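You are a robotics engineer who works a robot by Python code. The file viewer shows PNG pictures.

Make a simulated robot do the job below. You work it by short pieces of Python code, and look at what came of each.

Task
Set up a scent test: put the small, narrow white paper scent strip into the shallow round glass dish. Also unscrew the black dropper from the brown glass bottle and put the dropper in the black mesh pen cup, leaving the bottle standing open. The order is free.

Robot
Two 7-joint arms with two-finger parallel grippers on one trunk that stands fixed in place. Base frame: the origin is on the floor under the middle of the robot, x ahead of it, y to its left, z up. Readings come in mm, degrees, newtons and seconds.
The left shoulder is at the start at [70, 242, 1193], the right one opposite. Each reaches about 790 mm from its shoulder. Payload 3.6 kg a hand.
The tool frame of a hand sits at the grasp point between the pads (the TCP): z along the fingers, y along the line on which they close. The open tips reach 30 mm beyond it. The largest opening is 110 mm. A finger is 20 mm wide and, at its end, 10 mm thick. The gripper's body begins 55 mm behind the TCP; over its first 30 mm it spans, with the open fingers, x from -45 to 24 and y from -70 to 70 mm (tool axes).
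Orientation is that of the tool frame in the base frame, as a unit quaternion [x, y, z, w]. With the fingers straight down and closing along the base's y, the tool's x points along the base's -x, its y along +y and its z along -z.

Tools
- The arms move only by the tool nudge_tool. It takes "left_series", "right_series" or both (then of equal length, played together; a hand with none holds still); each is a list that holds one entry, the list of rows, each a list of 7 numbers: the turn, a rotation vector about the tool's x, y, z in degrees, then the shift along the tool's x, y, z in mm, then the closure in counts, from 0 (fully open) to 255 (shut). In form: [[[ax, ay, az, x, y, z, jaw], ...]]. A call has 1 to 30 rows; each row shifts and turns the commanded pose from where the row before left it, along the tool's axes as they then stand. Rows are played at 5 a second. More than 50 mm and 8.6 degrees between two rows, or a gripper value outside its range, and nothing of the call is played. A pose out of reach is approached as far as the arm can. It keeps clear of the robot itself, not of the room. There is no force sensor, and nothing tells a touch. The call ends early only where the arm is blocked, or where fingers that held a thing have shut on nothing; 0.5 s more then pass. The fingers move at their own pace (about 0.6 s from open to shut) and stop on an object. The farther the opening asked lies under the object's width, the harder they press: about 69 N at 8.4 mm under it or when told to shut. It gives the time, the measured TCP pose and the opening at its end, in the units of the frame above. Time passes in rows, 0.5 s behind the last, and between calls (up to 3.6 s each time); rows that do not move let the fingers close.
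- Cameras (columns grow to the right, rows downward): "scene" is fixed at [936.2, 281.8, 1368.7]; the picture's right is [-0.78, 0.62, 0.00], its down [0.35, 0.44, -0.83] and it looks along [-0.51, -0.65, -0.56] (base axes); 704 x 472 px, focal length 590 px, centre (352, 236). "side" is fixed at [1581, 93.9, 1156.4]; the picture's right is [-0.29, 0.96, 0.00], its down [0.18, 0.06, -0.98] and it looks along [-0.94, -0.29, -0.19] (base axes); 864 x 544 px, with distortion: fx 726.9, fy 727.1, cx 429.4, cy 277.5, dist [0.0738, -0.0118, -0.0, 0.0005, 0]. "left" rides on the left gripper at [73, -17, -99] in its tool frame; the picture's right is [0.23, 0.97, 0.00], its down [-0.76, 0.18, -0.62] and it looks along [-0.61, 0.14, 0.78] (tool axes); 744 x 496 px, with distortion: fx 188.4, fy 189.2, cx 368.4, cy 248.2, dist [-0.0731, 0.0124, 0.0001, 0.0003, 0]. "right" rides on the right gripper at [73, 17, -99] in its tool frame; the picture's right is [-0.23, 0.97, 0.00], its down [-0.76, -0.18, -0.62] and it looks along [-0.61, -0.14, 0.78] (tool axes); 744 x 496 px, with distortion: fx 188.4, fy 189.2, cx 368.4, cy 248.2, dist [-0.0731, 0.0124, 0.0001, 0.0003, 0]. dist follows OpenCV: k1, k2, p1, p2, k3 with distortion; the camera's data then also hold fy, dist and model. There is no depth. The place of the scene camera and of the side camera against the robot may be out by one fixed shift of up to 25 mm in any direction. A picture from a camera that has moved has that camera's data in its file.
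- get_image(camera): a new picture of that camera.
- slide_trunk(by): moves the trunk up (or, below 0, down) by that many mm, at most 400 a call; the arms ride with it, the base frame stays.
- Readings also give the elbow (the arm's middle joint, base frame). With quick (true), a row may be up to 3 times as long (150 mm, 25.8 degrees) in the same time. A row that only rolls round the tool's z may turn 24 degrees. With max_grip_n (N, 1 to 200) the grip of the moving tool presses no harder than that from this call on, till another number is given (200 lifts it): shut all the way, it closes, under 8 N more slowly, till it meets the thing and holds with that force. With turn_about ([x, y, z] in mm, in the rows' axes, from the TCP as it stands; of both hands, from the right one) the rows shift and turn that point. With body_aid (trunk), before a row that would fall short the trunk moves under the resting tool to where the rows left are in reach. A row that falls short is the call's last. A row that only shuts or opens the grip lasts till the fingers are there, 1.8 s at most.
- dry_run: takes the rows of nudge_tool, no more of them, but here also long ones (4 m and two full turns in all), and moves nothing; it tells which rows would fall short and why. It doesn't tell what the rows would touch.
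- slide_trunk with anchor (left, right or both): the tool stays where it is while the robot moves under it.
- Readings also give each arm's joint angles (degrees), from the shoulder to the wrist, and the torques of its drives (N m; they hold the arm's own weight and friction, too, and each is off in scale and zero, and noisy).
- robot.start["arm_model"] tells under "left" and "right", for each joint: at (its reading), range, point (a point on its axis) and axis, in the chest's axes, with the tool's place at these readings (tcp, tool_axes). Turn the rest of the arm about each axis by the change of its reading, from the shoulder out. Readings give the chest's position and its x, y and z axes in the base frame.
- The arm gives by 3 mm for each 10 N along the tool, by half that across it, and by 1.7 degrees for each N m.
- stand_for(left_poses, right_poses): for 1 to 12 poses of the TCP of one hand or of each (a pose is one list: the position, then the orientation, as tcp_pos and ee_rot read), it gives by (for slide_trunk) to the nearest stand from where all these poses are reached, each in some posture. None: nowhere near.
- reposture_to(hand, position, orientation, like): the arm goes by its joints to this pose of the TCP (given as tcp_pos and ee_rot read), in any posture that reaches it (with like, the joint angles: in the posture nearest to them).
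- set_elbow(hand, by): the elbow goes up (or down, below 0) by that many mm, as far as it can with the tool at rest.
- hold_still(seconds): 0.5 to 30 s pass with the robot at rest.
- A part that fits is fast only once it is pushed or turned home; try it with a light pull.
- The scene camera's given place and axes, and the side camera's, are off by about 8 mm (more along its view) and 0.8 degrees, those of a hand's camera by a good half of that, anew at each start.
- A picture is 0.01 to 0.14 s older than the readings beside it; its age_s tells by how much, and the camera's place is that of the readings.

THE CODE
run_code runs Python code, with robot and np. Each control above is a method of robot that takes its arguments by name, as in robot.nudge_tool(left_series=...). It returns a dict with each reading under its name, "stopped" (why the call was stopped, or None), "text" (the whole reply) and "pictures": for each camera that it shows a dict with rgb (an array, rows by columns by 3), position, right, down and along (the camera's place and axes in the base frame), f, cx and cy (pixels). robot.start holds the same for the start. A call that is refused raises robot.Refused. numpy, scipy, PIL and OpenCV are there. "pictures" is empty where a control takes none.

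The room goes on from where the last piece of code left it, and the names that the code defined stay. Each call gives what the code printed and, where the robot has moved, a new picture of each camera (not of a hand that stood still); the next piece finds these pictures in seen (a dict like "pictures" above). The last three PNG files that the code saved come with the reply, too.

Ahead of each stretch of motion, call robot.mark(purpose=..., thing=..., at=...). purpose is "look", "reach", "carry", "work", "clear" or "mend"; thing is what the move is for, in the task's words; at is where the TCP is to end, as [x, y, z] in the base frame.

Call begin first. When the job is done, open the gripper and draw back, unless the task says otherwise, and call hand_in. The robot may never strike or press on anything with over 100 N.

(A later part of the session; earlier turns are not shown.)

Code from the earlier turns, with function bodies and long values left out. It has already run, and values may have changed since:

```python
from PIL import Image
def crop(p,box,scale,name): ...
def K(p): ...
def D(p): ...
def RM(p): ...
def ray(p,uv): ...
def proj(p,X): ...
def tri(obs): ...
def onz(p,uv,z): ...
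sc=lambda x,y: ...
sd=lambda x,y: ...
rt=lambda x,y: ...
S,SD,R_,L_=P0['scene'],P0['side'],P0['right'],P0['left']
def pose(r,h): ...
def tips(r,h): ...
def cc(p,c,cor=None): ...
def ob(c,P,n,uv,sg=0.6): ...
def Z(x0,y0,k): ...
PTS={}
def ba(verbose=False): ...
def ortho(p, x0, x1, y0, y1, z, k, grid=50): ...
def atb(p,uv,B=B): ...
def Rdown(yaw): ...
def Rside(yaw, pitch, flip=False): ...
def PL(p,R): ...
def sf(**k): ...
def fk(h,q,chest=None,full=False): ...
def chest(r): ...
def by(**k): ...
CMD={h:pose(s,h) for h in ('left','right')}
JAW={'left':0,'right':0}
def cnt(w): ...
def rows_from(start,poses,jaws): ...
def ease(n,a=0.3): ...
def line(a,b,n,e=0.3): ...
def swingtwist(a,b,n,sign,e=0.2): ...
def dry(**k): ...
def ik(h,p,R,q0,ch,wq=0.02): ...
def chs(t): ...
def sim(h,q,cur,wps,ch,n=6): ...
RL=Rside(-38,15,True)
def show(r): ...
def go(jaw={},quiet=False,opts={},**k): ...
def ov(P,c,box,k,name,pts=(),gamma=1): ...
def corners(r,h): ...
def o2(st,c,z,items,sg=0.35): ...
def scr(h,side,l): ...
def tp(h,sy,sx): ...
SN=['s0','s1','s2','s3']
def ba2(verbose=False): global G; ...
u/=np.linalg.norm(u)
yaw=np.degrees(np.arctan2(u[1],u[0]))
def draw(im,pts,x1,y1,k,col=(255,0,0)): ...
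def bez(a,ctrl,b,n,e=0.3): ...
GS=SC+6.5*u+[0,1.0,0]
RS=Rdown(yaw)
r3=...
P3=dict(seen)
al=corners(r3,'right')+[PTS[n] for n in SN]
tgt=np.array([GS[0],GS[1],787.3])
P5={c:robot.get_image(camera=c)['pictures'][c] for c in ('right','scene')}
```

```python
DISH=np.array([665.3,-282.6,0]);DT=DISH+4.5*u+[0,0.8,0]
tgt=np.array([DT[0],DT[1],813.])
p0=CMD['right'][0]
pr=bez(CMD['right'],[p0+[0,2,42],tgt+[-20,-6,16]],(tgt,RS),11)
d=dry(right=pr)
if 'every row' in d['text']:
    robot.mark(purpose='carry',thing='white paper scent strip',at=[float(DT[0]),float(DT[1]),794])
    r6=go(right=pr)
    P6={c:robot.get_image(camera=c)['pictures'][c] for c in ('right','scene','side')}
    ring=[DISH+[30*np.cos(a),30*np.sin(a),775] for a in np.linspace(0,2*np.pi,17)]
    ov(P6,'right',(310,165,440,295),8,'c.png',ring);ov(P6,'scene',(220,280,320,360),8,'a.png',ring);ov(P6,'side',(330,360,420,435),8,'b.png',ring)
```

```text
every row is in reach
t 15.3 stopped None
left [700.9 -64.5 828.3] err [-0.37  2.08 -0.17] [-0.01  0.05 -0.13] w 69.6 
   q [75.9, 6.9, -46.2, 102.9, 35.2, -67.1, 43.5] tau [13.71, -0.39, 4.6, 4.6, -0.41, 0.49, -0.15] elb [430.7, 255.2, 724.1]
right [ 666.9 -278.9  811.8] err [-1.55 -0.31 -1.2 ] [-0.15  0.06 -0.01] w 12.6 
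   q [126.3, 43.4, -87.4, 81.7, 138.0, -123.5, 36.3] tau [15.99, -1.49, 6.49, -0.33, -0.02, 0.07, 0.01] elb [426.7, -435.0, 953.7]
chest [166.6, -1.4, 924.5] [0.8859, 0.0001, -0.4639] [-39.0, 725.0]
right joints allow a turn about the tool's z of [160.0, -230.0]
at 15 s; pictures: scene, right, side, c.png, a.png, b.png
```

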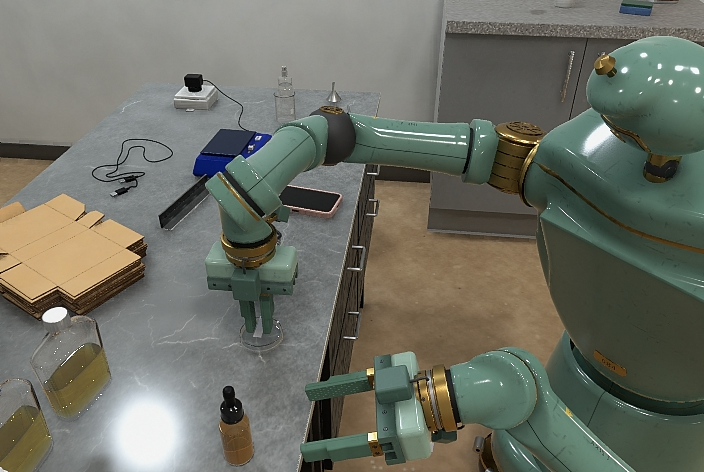

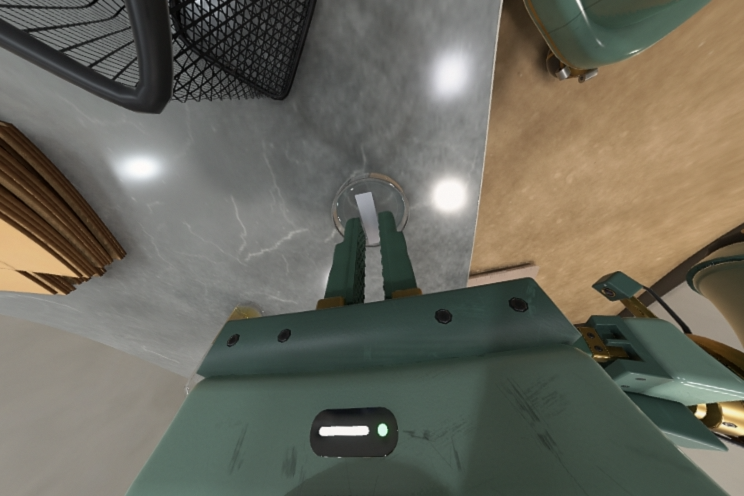

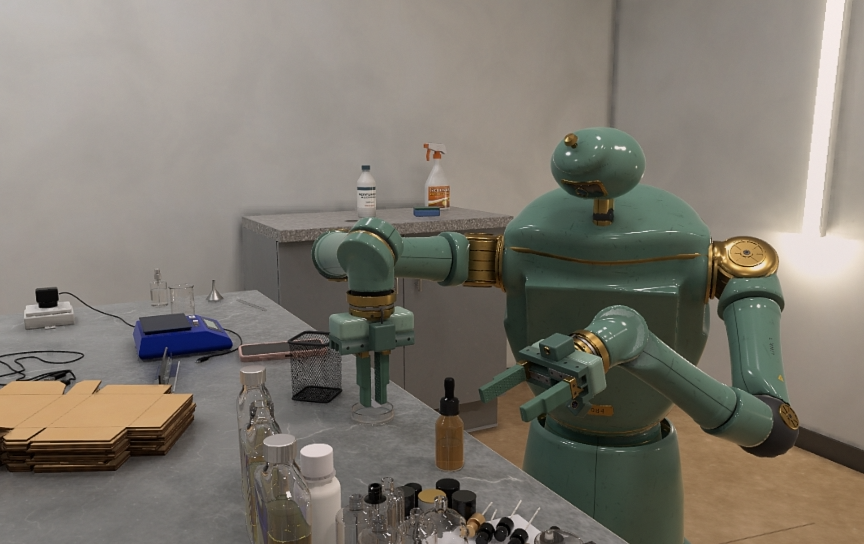

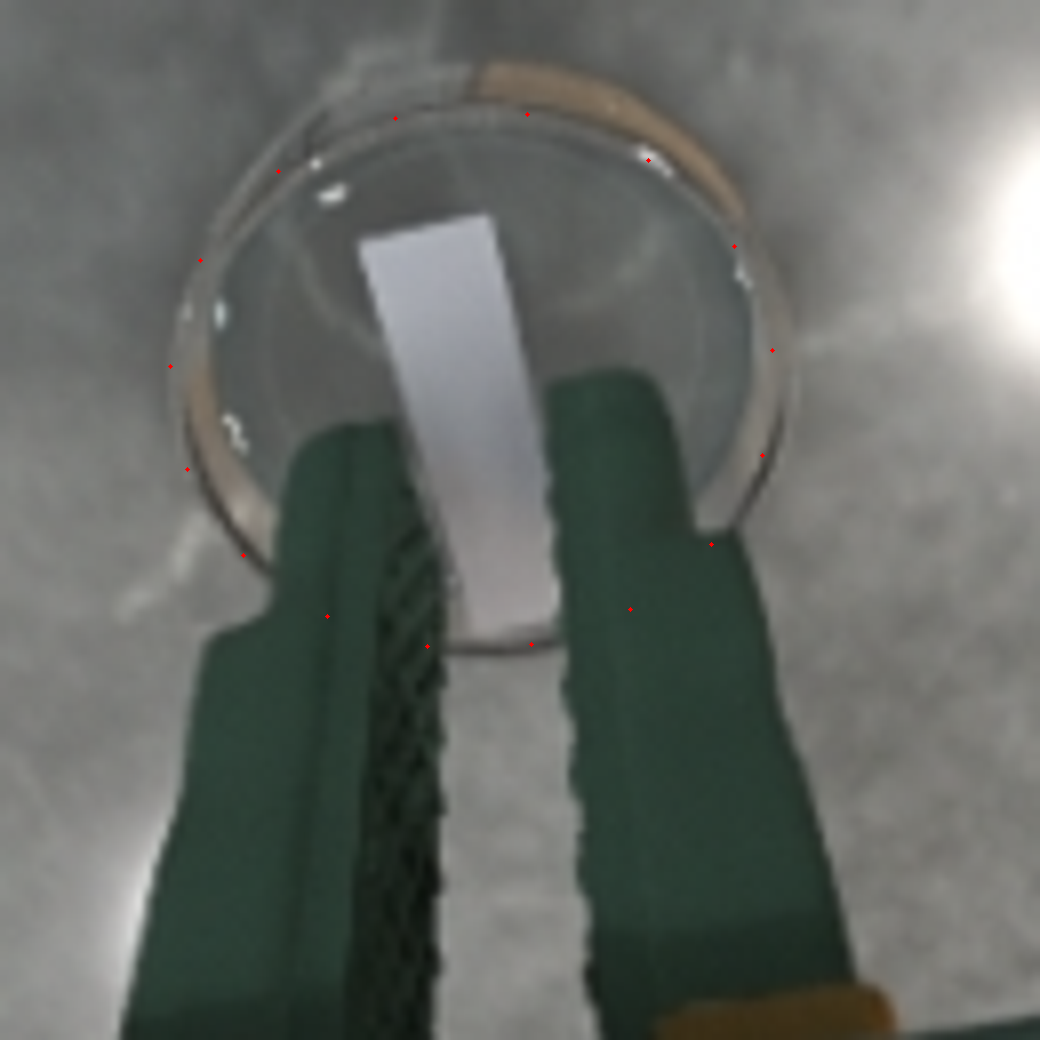

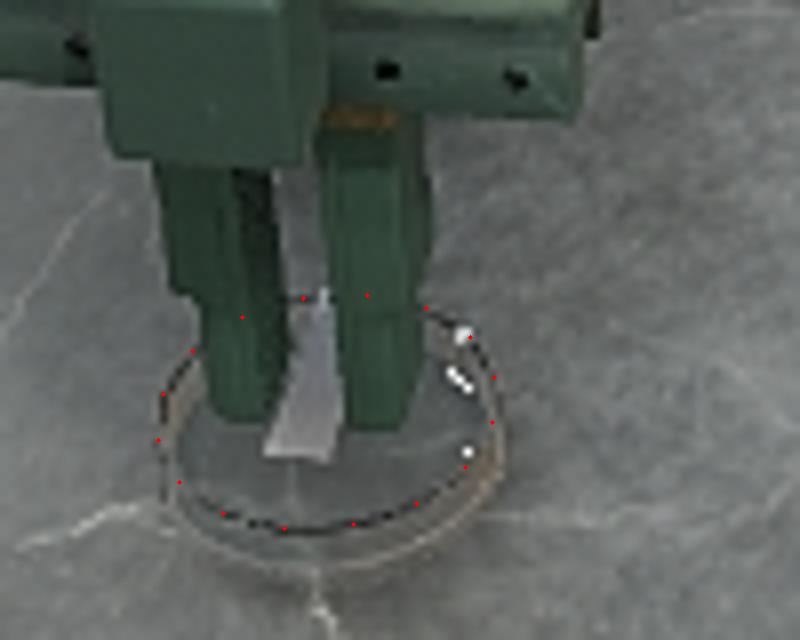

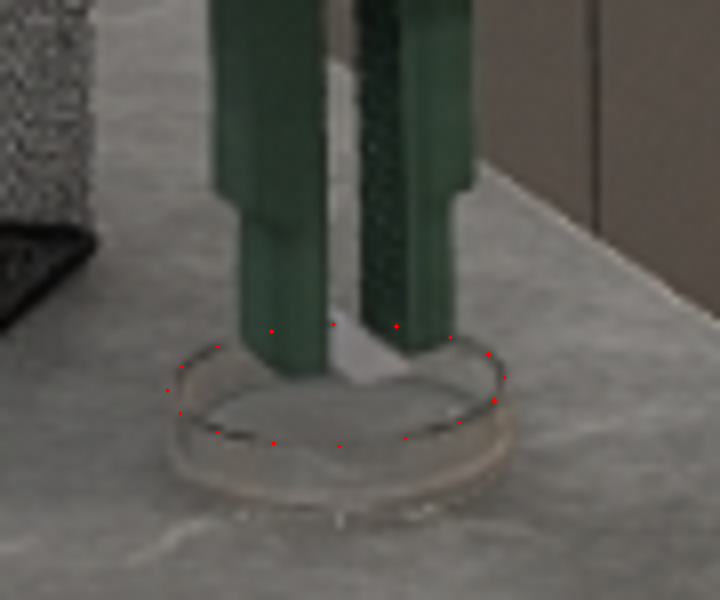

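```python
tgt=np.array([DT[0]+0.7,DT[1],794.])
pr=line(CMD['right'],(tgt,RS),5);pr=pr+[pr[-1]]*2
r7=go(right=pr,jaw={'right':[255]*6+[cnt(18.5)]})
P7={c:robot.get_image(camera=c)['pictures'][c] for c in ('right','scene','side','left')}
ov(P7,'right',(310,165,440,295),8,'c.png',ring)
def botpts(B,z0=760):
    o=[]
    for z,r in ((0,17),(55,17),(70,11.7),(86,11.7)):
        o+=[np.array([B[0]+r*np.cos(a),B[1]+r*np.sin(a),z0+z]) for a in np.linspace(0,2*np.pi,13)]
    return o+[np.array([B[0],B[1],z0+113])]
B=PTS['bulb']
ov(P7,'side',(410,370,490,480),9,'a.png',botpts(B),.7);ov(P7,'left',(320,125,410,250),8,'b.png',botpts(B),.7)
```

```text
t 17.0 stopped None
left [700.8 -64.6 828.2] err [-0.47  1.98 -0.27] [-0.01  0.05 -0.13] w 69.6 
   q [75.8, 6.9, -46.2, 102.9, 35.2, -67.0, 43.5] tau [13.64, -0.64, 4.71, 4.69, -0.38, 0.48, -0.23] elb [430.7, 255.2, 724.1]
right [ 669.2 -278.6  794.2] err [ 0.05 -0.01  0.2 ] [-0.15  0.06 -0.01] w 18.9 
   q [123.7, 43.7, -86.9, 82.4, 135.0, -121.2, 35.1] tau [15.2, -1.2, 5.81, -0.18, 0.11, 0.13, -0.03] elb [431.5, -435.1, 944.9]
chest [166.4, -1.4, 924.6] [0.886, 0.0, -0.4637] [-39.0, 725.0]
right joints allow a turn about the tool's z of [160.0, -230.0]
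at 18 s; pictures: scene, right, side, c.png, a.png, b.png
```

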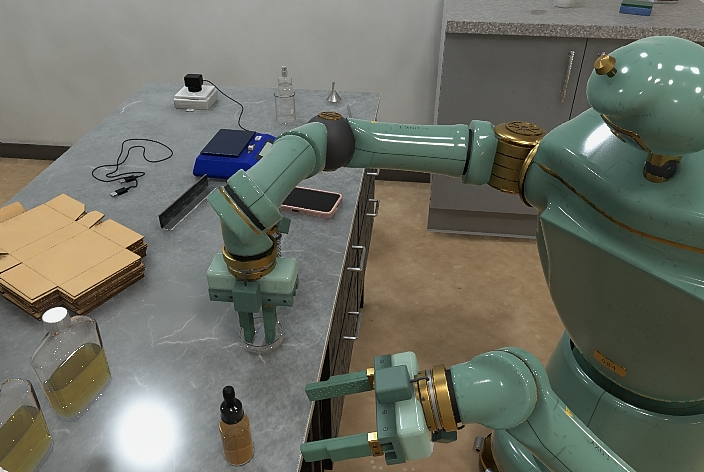

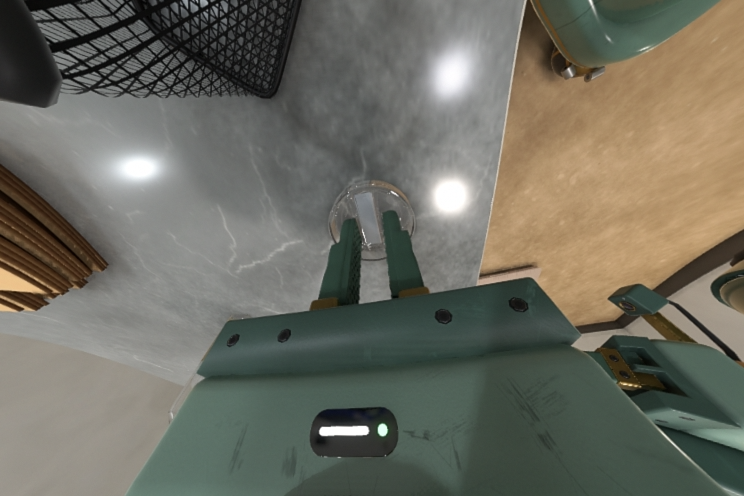

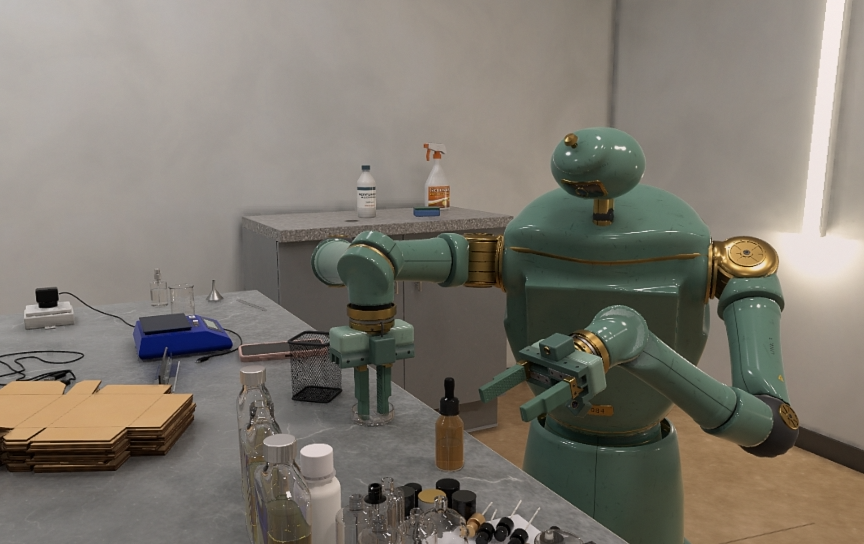

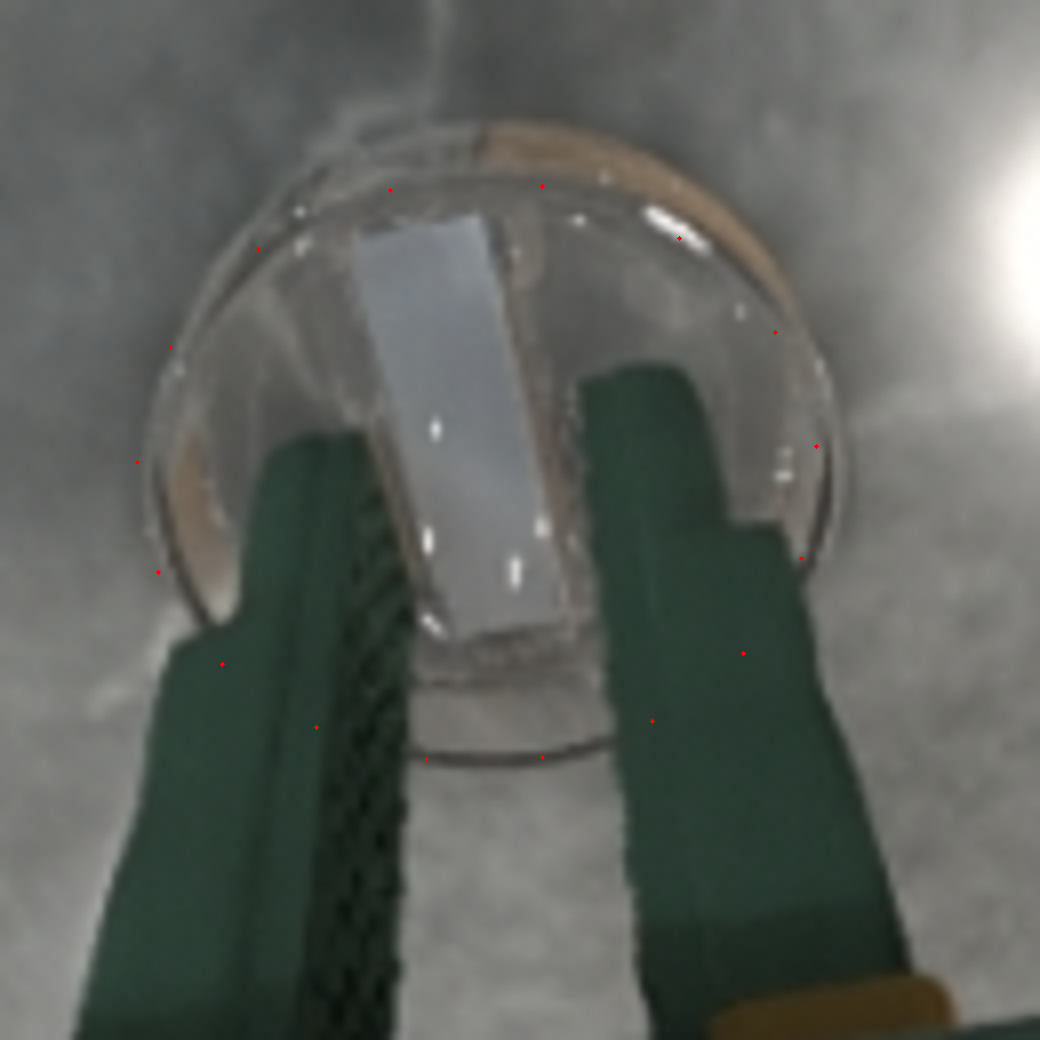

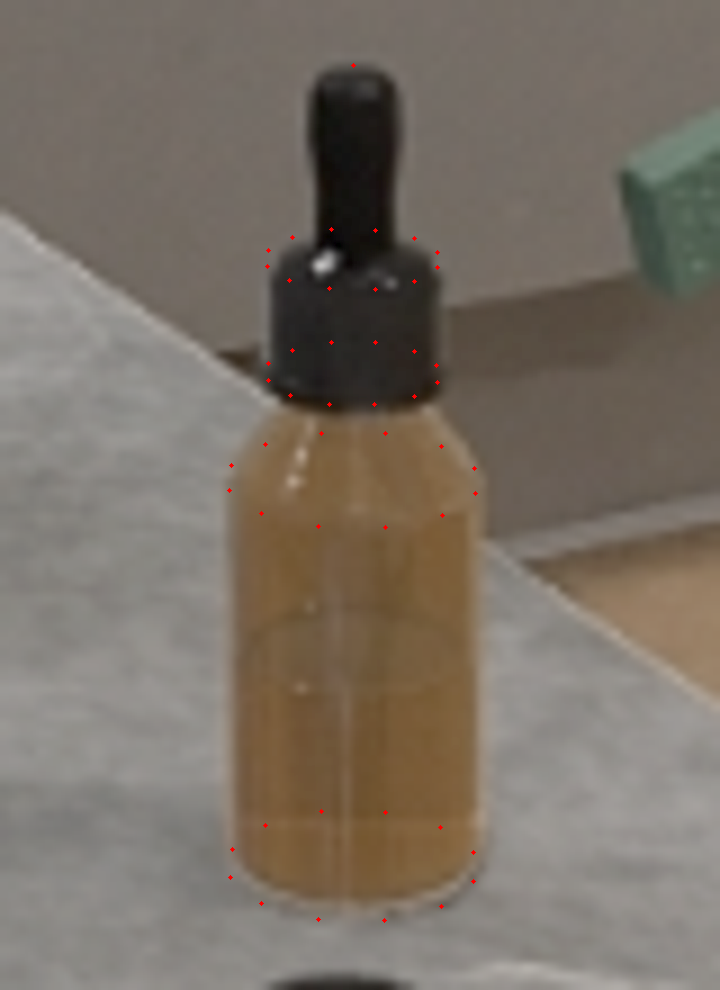

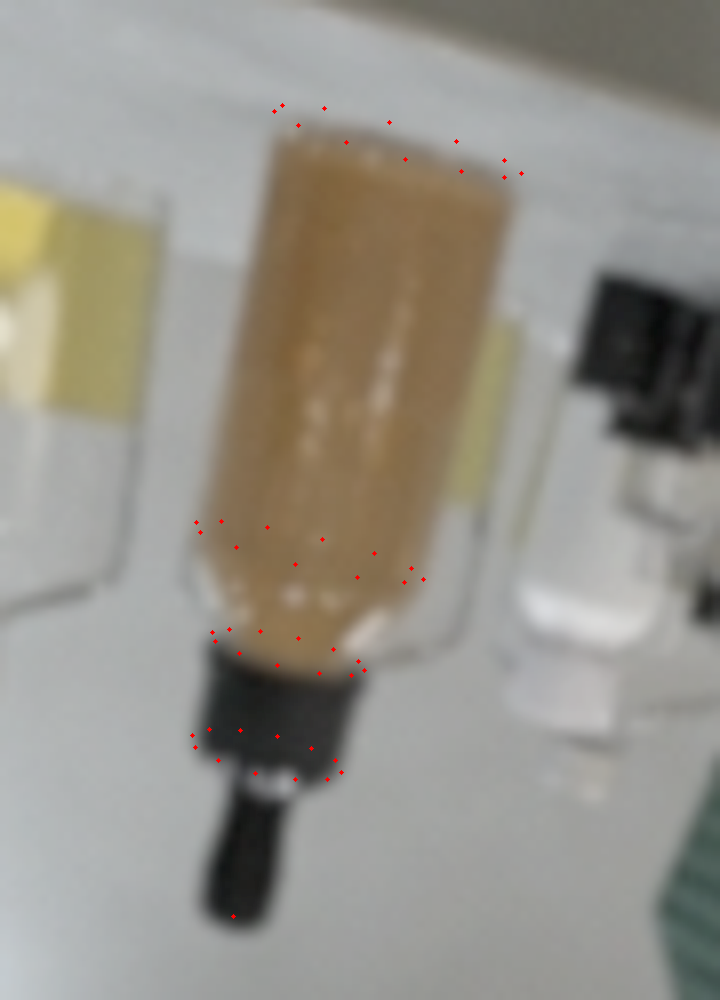

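```python
print([onz(cc(S,'scene'),uv,760) for uv in [(298,471),(330,320),(350,232)]])
ch=chest(r7)
for W in ([680,-178],[660,-170]):
    q=sim('right',np.array(r7['right_joint angles']),CMD['right'],[([669,-279,840],RS),(W+[925],Rdown(-60)),(W+[869],Rdown(-60))],ch)
    for z in (930,960,975):
        qq,e=ik('right',np.array(W+[z]),Rdown(45),q-[0,0,0,0,0,0,105],ch);print(z,qq,e)
    qq,e=ik('right',np.array([601,-400,965]),Rdown(45),qq,ch);print('cup',qq,e)
    a=(np.array(W+[925.]),Rdown(-60));b=(np.array(W+[869.]),Rdown(-60))
    pr=bez(CMD['right'],[CMD['right'][0]+[0,0,120]],a,6)+[b]+[(b[0],Rdown(y)) for y in (0,60,120,180,240,255,180,120,45)]+[(np.array(W+[z]),Rdown(45)) for z in (900,930,950,965,980)]+[(np.array([601,-400,965]),Rdown(45))]
    dry(right=pr)
```

```text
[array([743.39, -73.14, 760.  ]), array([ 564.66, -253.95,  760.  ]), array([ 396.26, -420.82,  760.  ])]
[ 669. -279.  840.] [ 129.45   41.94  -87.73   79.14  141.95 -127.02   37.63] 0.0 elb [ 429.63 -429.76  968.5 ]
[ 680. -178.  925.] [ 152.78   21.07 -116.43   64.5   162.59 -115.3   135.23] 0.0 elb [ 436.8  -330.74 1078.27]
[ 680. -178.  869.] [ 148.87   23.8  -117.42   71.72  154.49 -105.61  133.59] 0.0 elb [ 443.6  -345.14 1057.83]
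930 [ 153.59   20.52 -117.42   63.7   163.82 -115.57   29.72] 0.0060504241139526195
960 [ 149.64   20.38 -104.48   58.28  164.   -130.11   39.36] 0.03705799347499878
975 [ 144.77   19.81  -91.12   55.23  164.   -143.95   50.29] 0.34245976656121185
cup [ 166.58   52.04 -121.06   77.7   164.   -132.68   24.77] 1.9338843012398088
right hand would fall short: row 21, 22 (row 21: joint 5 at its end (1 is at the shoulder); short by 5.0 mm and 0.0 degrees; another posture of the arm reaches the last pose; with body_aid the robot looks for a place from which the rows are in reach)
[ 669. -279.  840.] [ 129.45   41.94  -87.73   79.14  141.95 -127.02   37.63] 0.0 elb [ 429.63 -429.76  968.5 ]
[ 660. -170.  925.] [ 155.17   22.89 -116.89   71.43  162.36 -112.71  137.88] 0.0 elb [ 427.58 -340.32 1086.69]
[ 660. -170.  869.] [ 149.8    25.88 -115.76   78.18  153.23 -104.93  137.89] 0.0 elb [ 437.68 -355.46 1060.69]
930 [ 154.96   22.85 -115.78   70.69  162.73 -114.33   33.76] 0.0053455013038768715
960 [ 150.95   22.88 -103.67   65.76  164.   -128.52   43.33] 0.042605580070671355
975 [ 146.04   22.84  -91.53   63.83  164.   -140.55   53.39] 2.2040304562175836
cup [ 166.59   52.04 -121.06   77.7   164.   -132.68   24.77] 1.9338010049374312
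right hand would fall short: row 21, 22 (row 21: joint 5 at its end (1 is at the shoulder); short by 9.0 mm and 0.0 degrees; another posture of the arm reaches the last pose; with body_aid the robot looks for a place from which the rows are in reach)
at 19 s; pictures: scene, side
```

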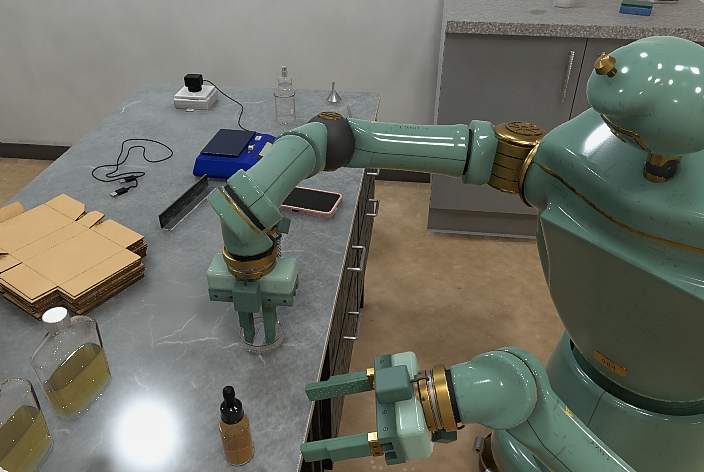

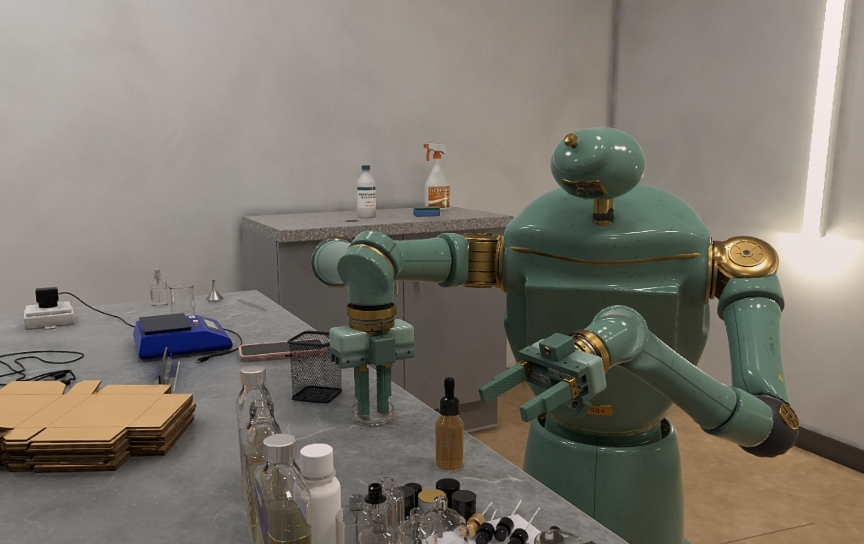

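```python
W=np.array([680,-178,0.]);Y0=-78
B0=np.array([784.6,-135.0,788.]);zl_=RL.apply([0,0,1]);Lg=B0-14*zl_+[0.2,-1.2,0]
n=22
p0=CMD['right'][0];hov=W+[0,0,925]
pp=bez(CMD['right'],[p0+[0,0,70],p0+[0,0,135]],(hov,RS),n,.25)
ys=np.r_[np.zeros(4),ease(n-4,.15)]
pr=[(p,Rdown(yaw+(Y0-yaw)*t)) for (p,_),t in zip(pp,ys)]
jr=np.r_[[JAW['right']]*7,np.linspace(JAW['right'],cnt(40),6)[1:],[cnt(40)]*(n-12)]
pl=bez(CMD['left'],[Lg-50*zl_],(Lg,RL),n,.3)
print([np.round(p[0],1) for p in pr[:8]])
d=dry(left=pl,right=pr)
if 'every row' in d['text']:
    robot.mark(purpose='reach',thing='brown glass bottle',at=[float(v) for v in Lg])
    r8=go(left=pl,right=pr,jaw={'right':jr})
    P8={c:robot.get_image(camera=c)['pictures'][c] for c in ('right','scene','side','left')}
    ov(P8,'scene',(190,290,370,472),6,'a.png');ov(P8,'left',(280,120,470,330),5,'b.png',botpts(B),.7)
```

```text
[array([ 669.2, -278.6,  795.1]), array([ 669.2, -278.6,  798.3]), array([ 669.2, -278.6,  803.7]), array([ 669.2, -278.5,  811.3]), array([ 669.2, -278.4,  821.1]), array([ 669.2, -277.9,  833. ]), array([ 669.3, -277. ,  844.9]), array([ 669.5, -275.4,  856.7])]
every row is in reach
t 23.4 stopped None
left [ 773.1 -127.3  791.4] err [-1.04  0.57 -0.22] [-0.01  0.05 -0.13] w 69.6 
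   q [82.9, -4.0, -49.6, 73.2, 28.5, -46.6, 35.1] tau [16.12, -1.91, 4.38, 5.85, -0.28, 0.55, -0.16] elb [450.5, 197.1, 754.6]
right [ 679.8 -181.2  925.1] err [-0.2 -3.2  0.1] [-0.09  0.07  0.02] w 40.6 
   q [152.8, 21.7, -115.9, 65.1, 162.4, -115.9, 153.6] tau [16.0, -0.49, 4.63, -3.14, -0.05, 0.11, 0.0] elb [436.6, -333.9, 1077.9]
chest [168.5, -1.2, 923.9] [0.8855, 0.0, -0.4646] [-39.0, 725.0]
left joints allow a turn about the tool's z of [340.0, -170.0]
right joints allow a turn about the tool's z of [20.0, -360.0]
at 25 s; pictures: scene, right, left, side, a.png, b.png
```

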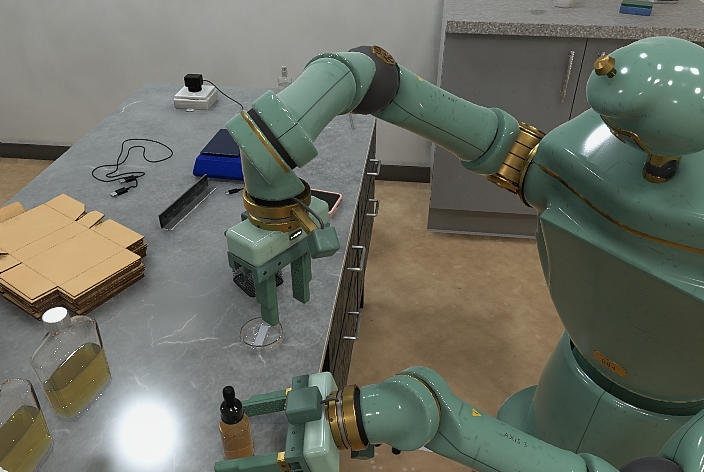

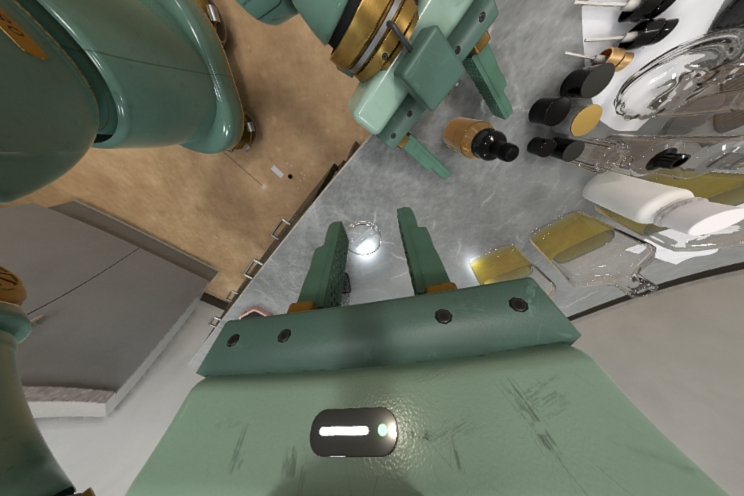

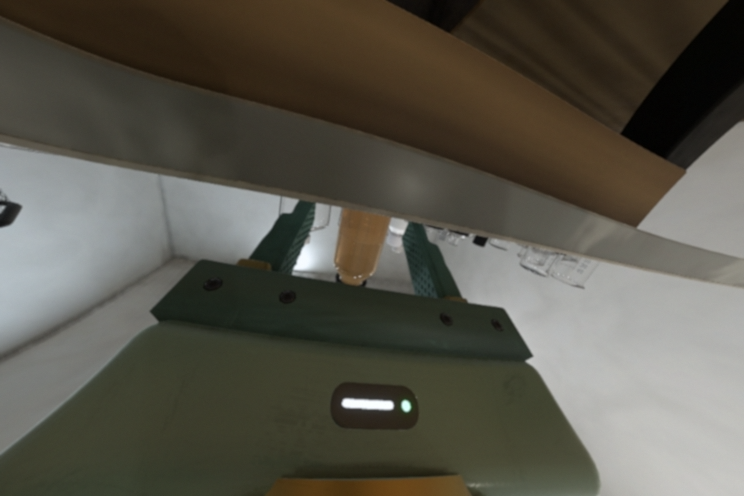

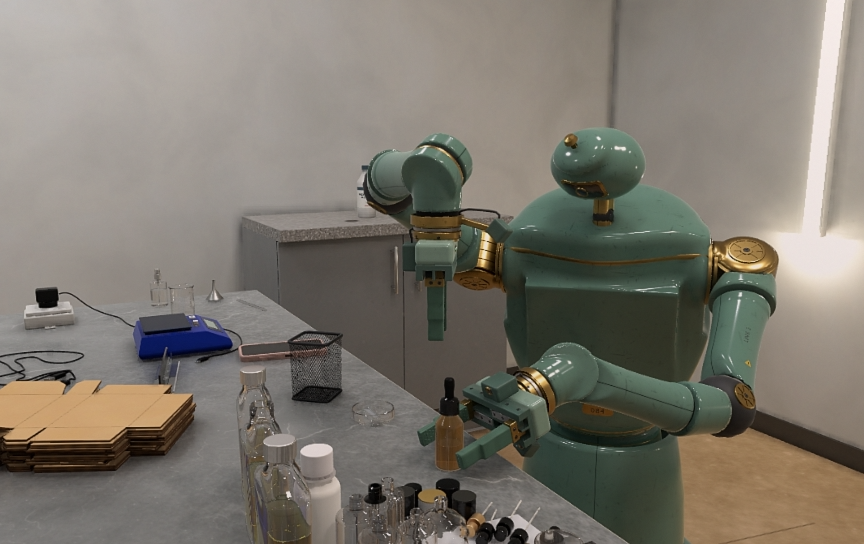

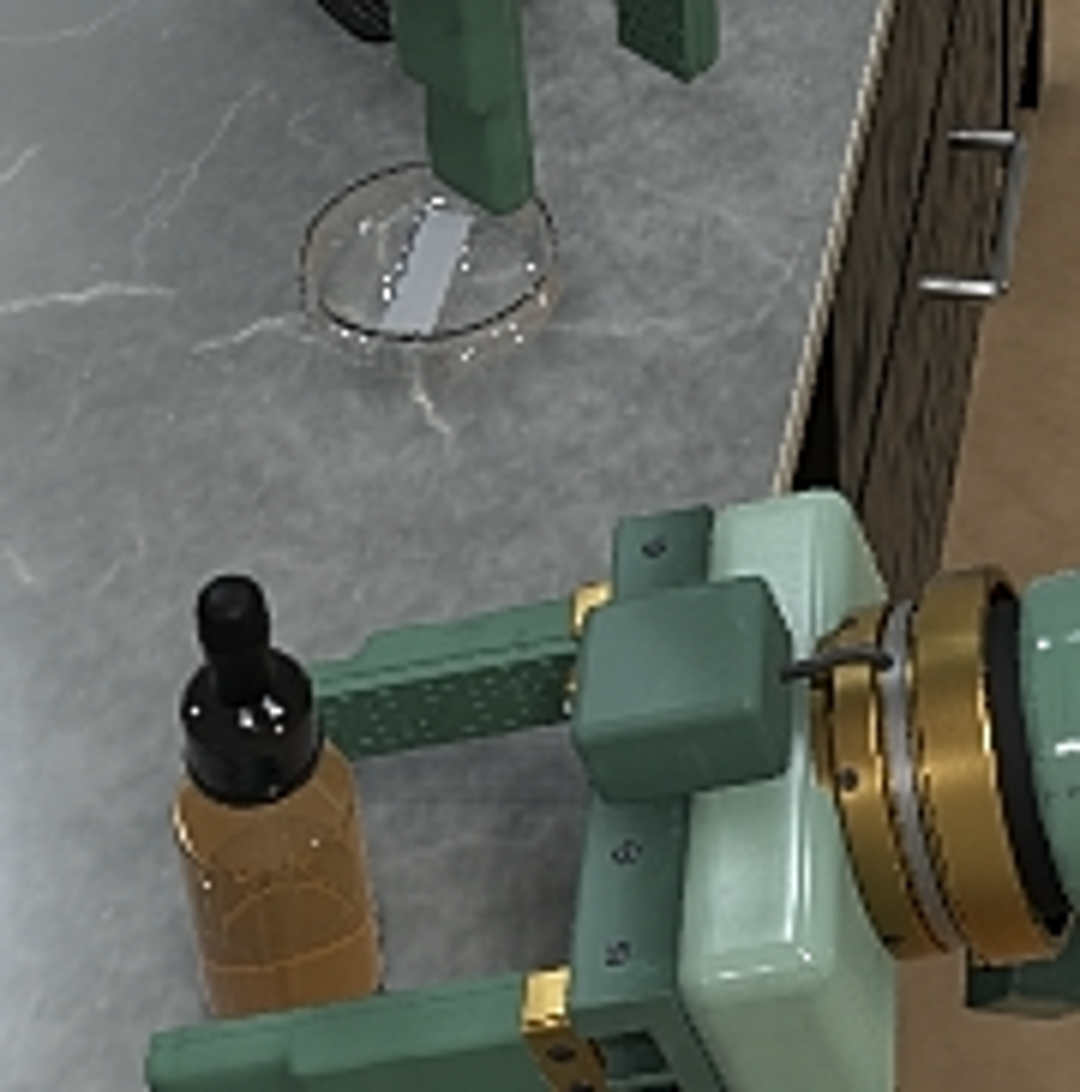

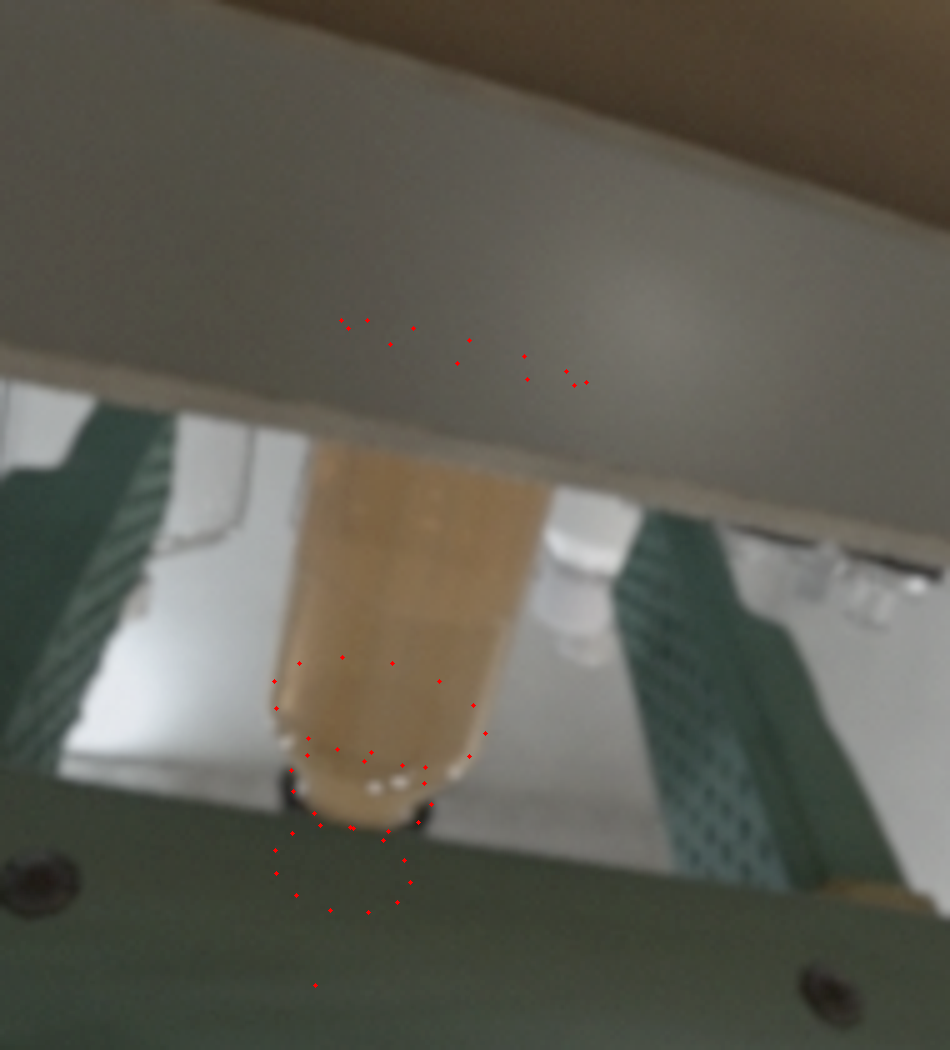

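```python
ov(P8,'right',(380,30,550,200),6,'a.png',botpts(B)+corners(r8,'left'))
Image.fromarray(ortho(cc(P8['right'],'right'),700,900,-230,-20,788,4,50)).save('b.png')
p,R=pose(r8,'left');print(R.inv().apply(B0-p))
```

```text
[-0.3   1.05 14.21]
at 25 s; pictures: a.png, b.png
```

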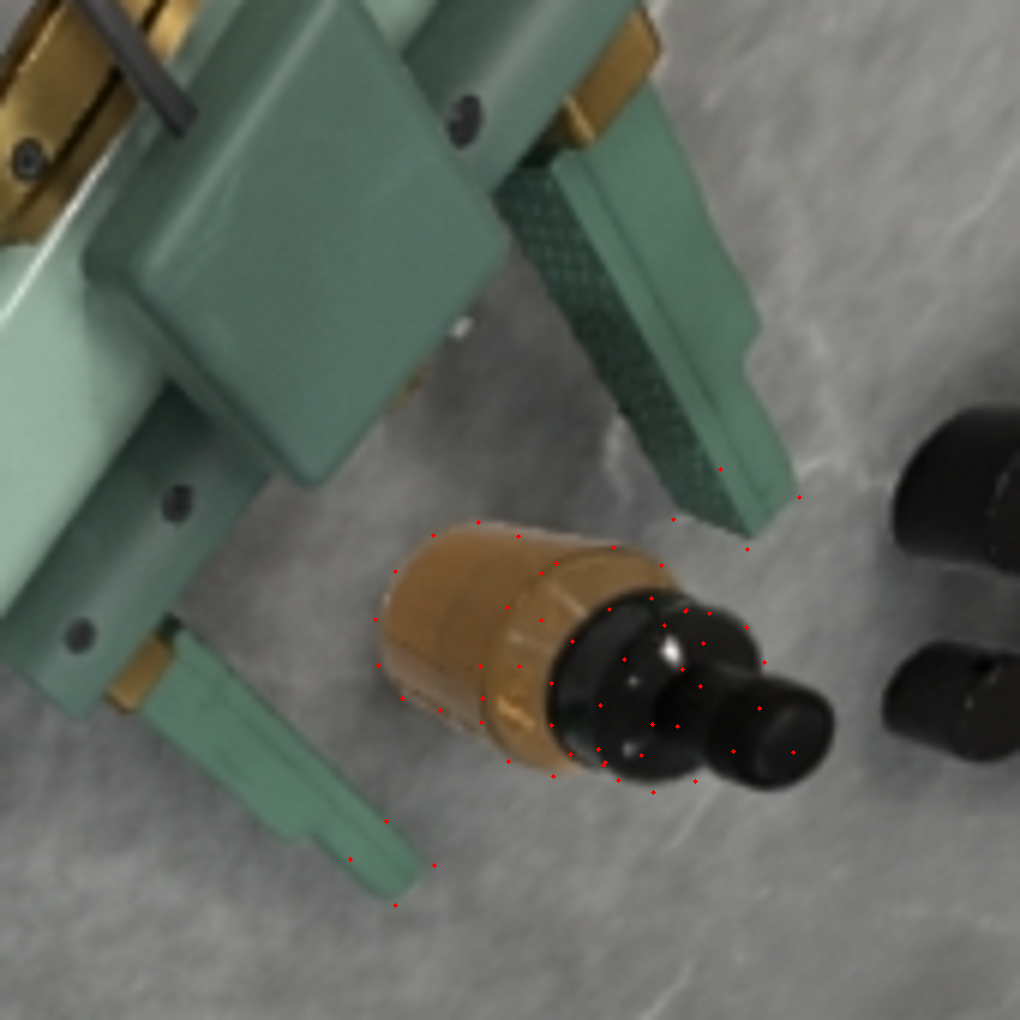

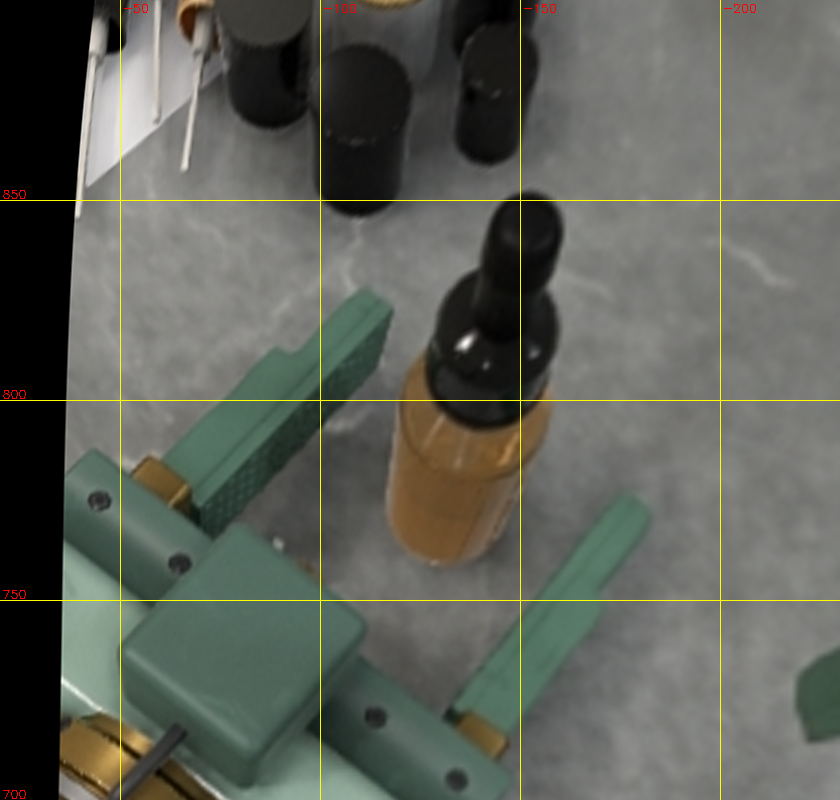

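```python
r9=go(left=[CMD['left']],jaw={'left':[255]},opts=dict(max_grip_n=55))
if 29<r9['left_width']<37:
    LW=Lg+[W[0]-B0[0],W[1]-B0[1],6]
    pl=bez(CMD['left'],[Lg+[0,0,20],LW+[40,16,4]],(LW,RL),13,.35)
    print(np.array([p[0] for p in pl]))
    d=dry(left=pl)
    if 'every row' in d['text']:
        robot.mark(purpose='carry',thing='brown glass bottle',at=[float(v) for v in LW])
        r10=go(left=pl)
```

```text
t 30.2 stopped None
left [ 773.  -127.6  791.3] err [-1.14  0.27 -0.32] [ 0.04  0.2  -0.12] w 32.8 
   q [83.0, -4.1, -49.5, 73.2, 28.8, -46.9, 35.1] tau [15.57, -1.25, 4.34, 5.44, -0.37, 0.59, -0.16] elb [449.6, 197.0, 753.6]
right [ 680.1 -180.9  923.9] err [ 0.1 -2.9 -1.1] [-0.18  0.14  0.02] w 40.6 
   q [152.8, 21.8, -115.9, 65.2, 162.3, -115.8, 153.7] tau [16.65, -1.06, 4.77, -3.37, 0.06, 0.05, -0.04] elb [437.0, -331.7, 1076.7]
chest [168.6, -1.2, 923.9] [0.8855, 0.0, -0.4647] [-39.0, 725.0]
left joints allow a turn about the tool's z of [340.0, -170.0]
[[ 774.01 -127.93  793.15]
 [ 771.99 -128.77  797.11]
 [ 765.86 -131.33  800.8 ]
 [ 756.17 -135.36  802.93]
 [ 743.46 -140.63  803.68]
 [ 730.58 -145.96  803.4 ]
 [ 717.72 -151.27  802.56]
 [ 704.86 -156.55  801.4 ]
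 [ 692.16 -161.74  800.06]
 [ 682.27 -165.75  798.98]
 [ 675.21 -168.6   798.21]
 [ 670.96 -170.31  797.77]
 [ 669.54 -170.87  797.62]]
every row is in reach
t 33.0 stopped None
left [ 668.8 -169.   798.7] err [-0.74  1.87  1.08] [-0.02  0.23 -0.04] w 32.2 
   q [71.5, -9.1, -51.6, 92.7, 18.4, -65.5, 46.8] tau [13.41, -4.64, 3.57, 5.33, -0.52, 0.62, -0.17] elb [409.1, 168.2, 708.3]
right [ 680.1 -180.9  924. ] err [ 0.1 -2.9 -1. ] [-0.18  0.14  0.02] w 40.6 
   q [152.6, 21.8, -115.9, 65.2, 162.3, -115.8, 153.7] tau [16.66, -0.72, 4.8, -3.35, 0.02, 0.06, -0.03] elb [437.0, -331.4, 1075.8]
chest [168.3, 0.1, 924.1] [0.8859, 0.0001, -0.4638] [-39.0, 725.0]
left joints allow a turn about the tool's z of [340.0, -150.0]
at 33 s; pictures: scene, left, side
```

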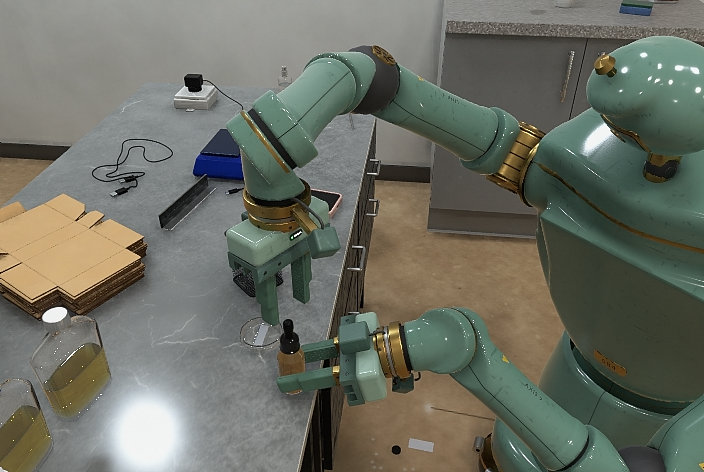

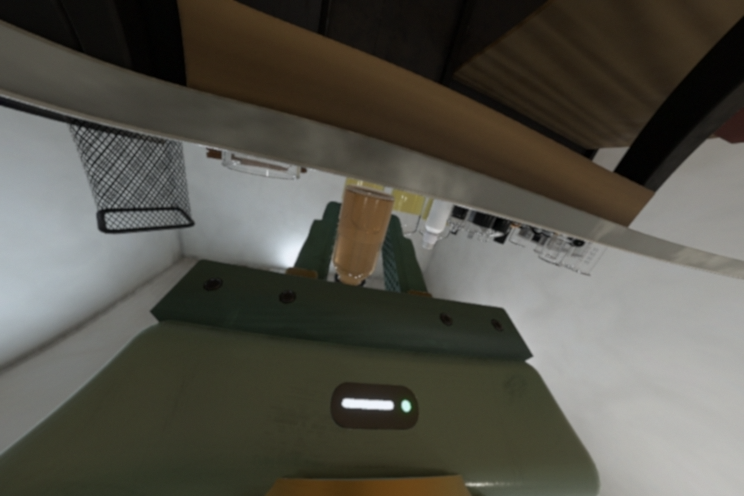

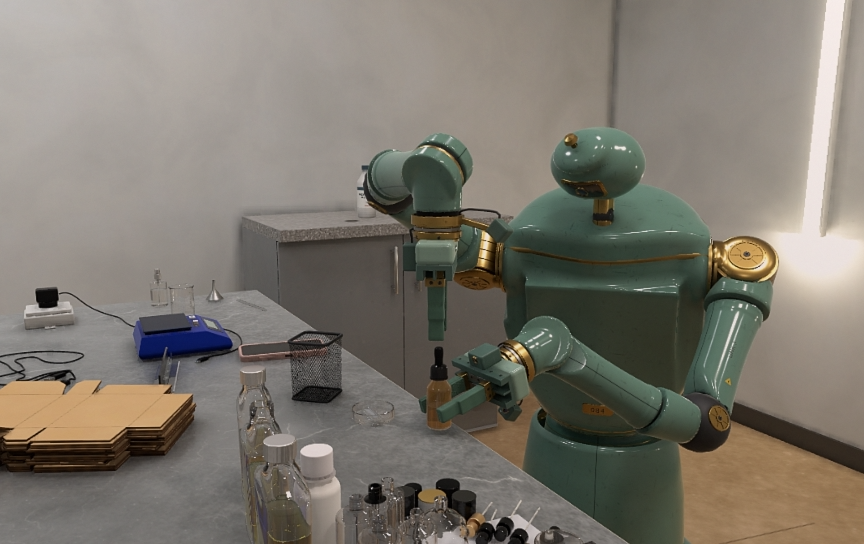

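```python
def pics(cs=('right','scene','side','left')): return {c:robot.get_image(camera=c)['pictures'][c] for c in cs}
P10=pics()
p9,R9=pose(r9,'left');BL=R9.inv().apply(np.array([784.5,-135,760])-p9);BL[1]=0
def botbase(r):
    p,R=pose(r,'left');return p+R.apply(BL)
Bb=botbase(r10);print(Bb)
al=botpts(Bb,Bb[2])+corners(r10,'right')
ov(P10,'scene',(240,270,350,410),7,'a.png',al,.7);ov(P10,'side',(400,300,500,440),7,'b.png',al,.7);ov(P10,'right',(310,130,440,260),8,'c.png',al,.7)
```

```text
[ 679.48 -177.46  767.41]
at 33 s; pictures: a.png, b.png, c.png
```

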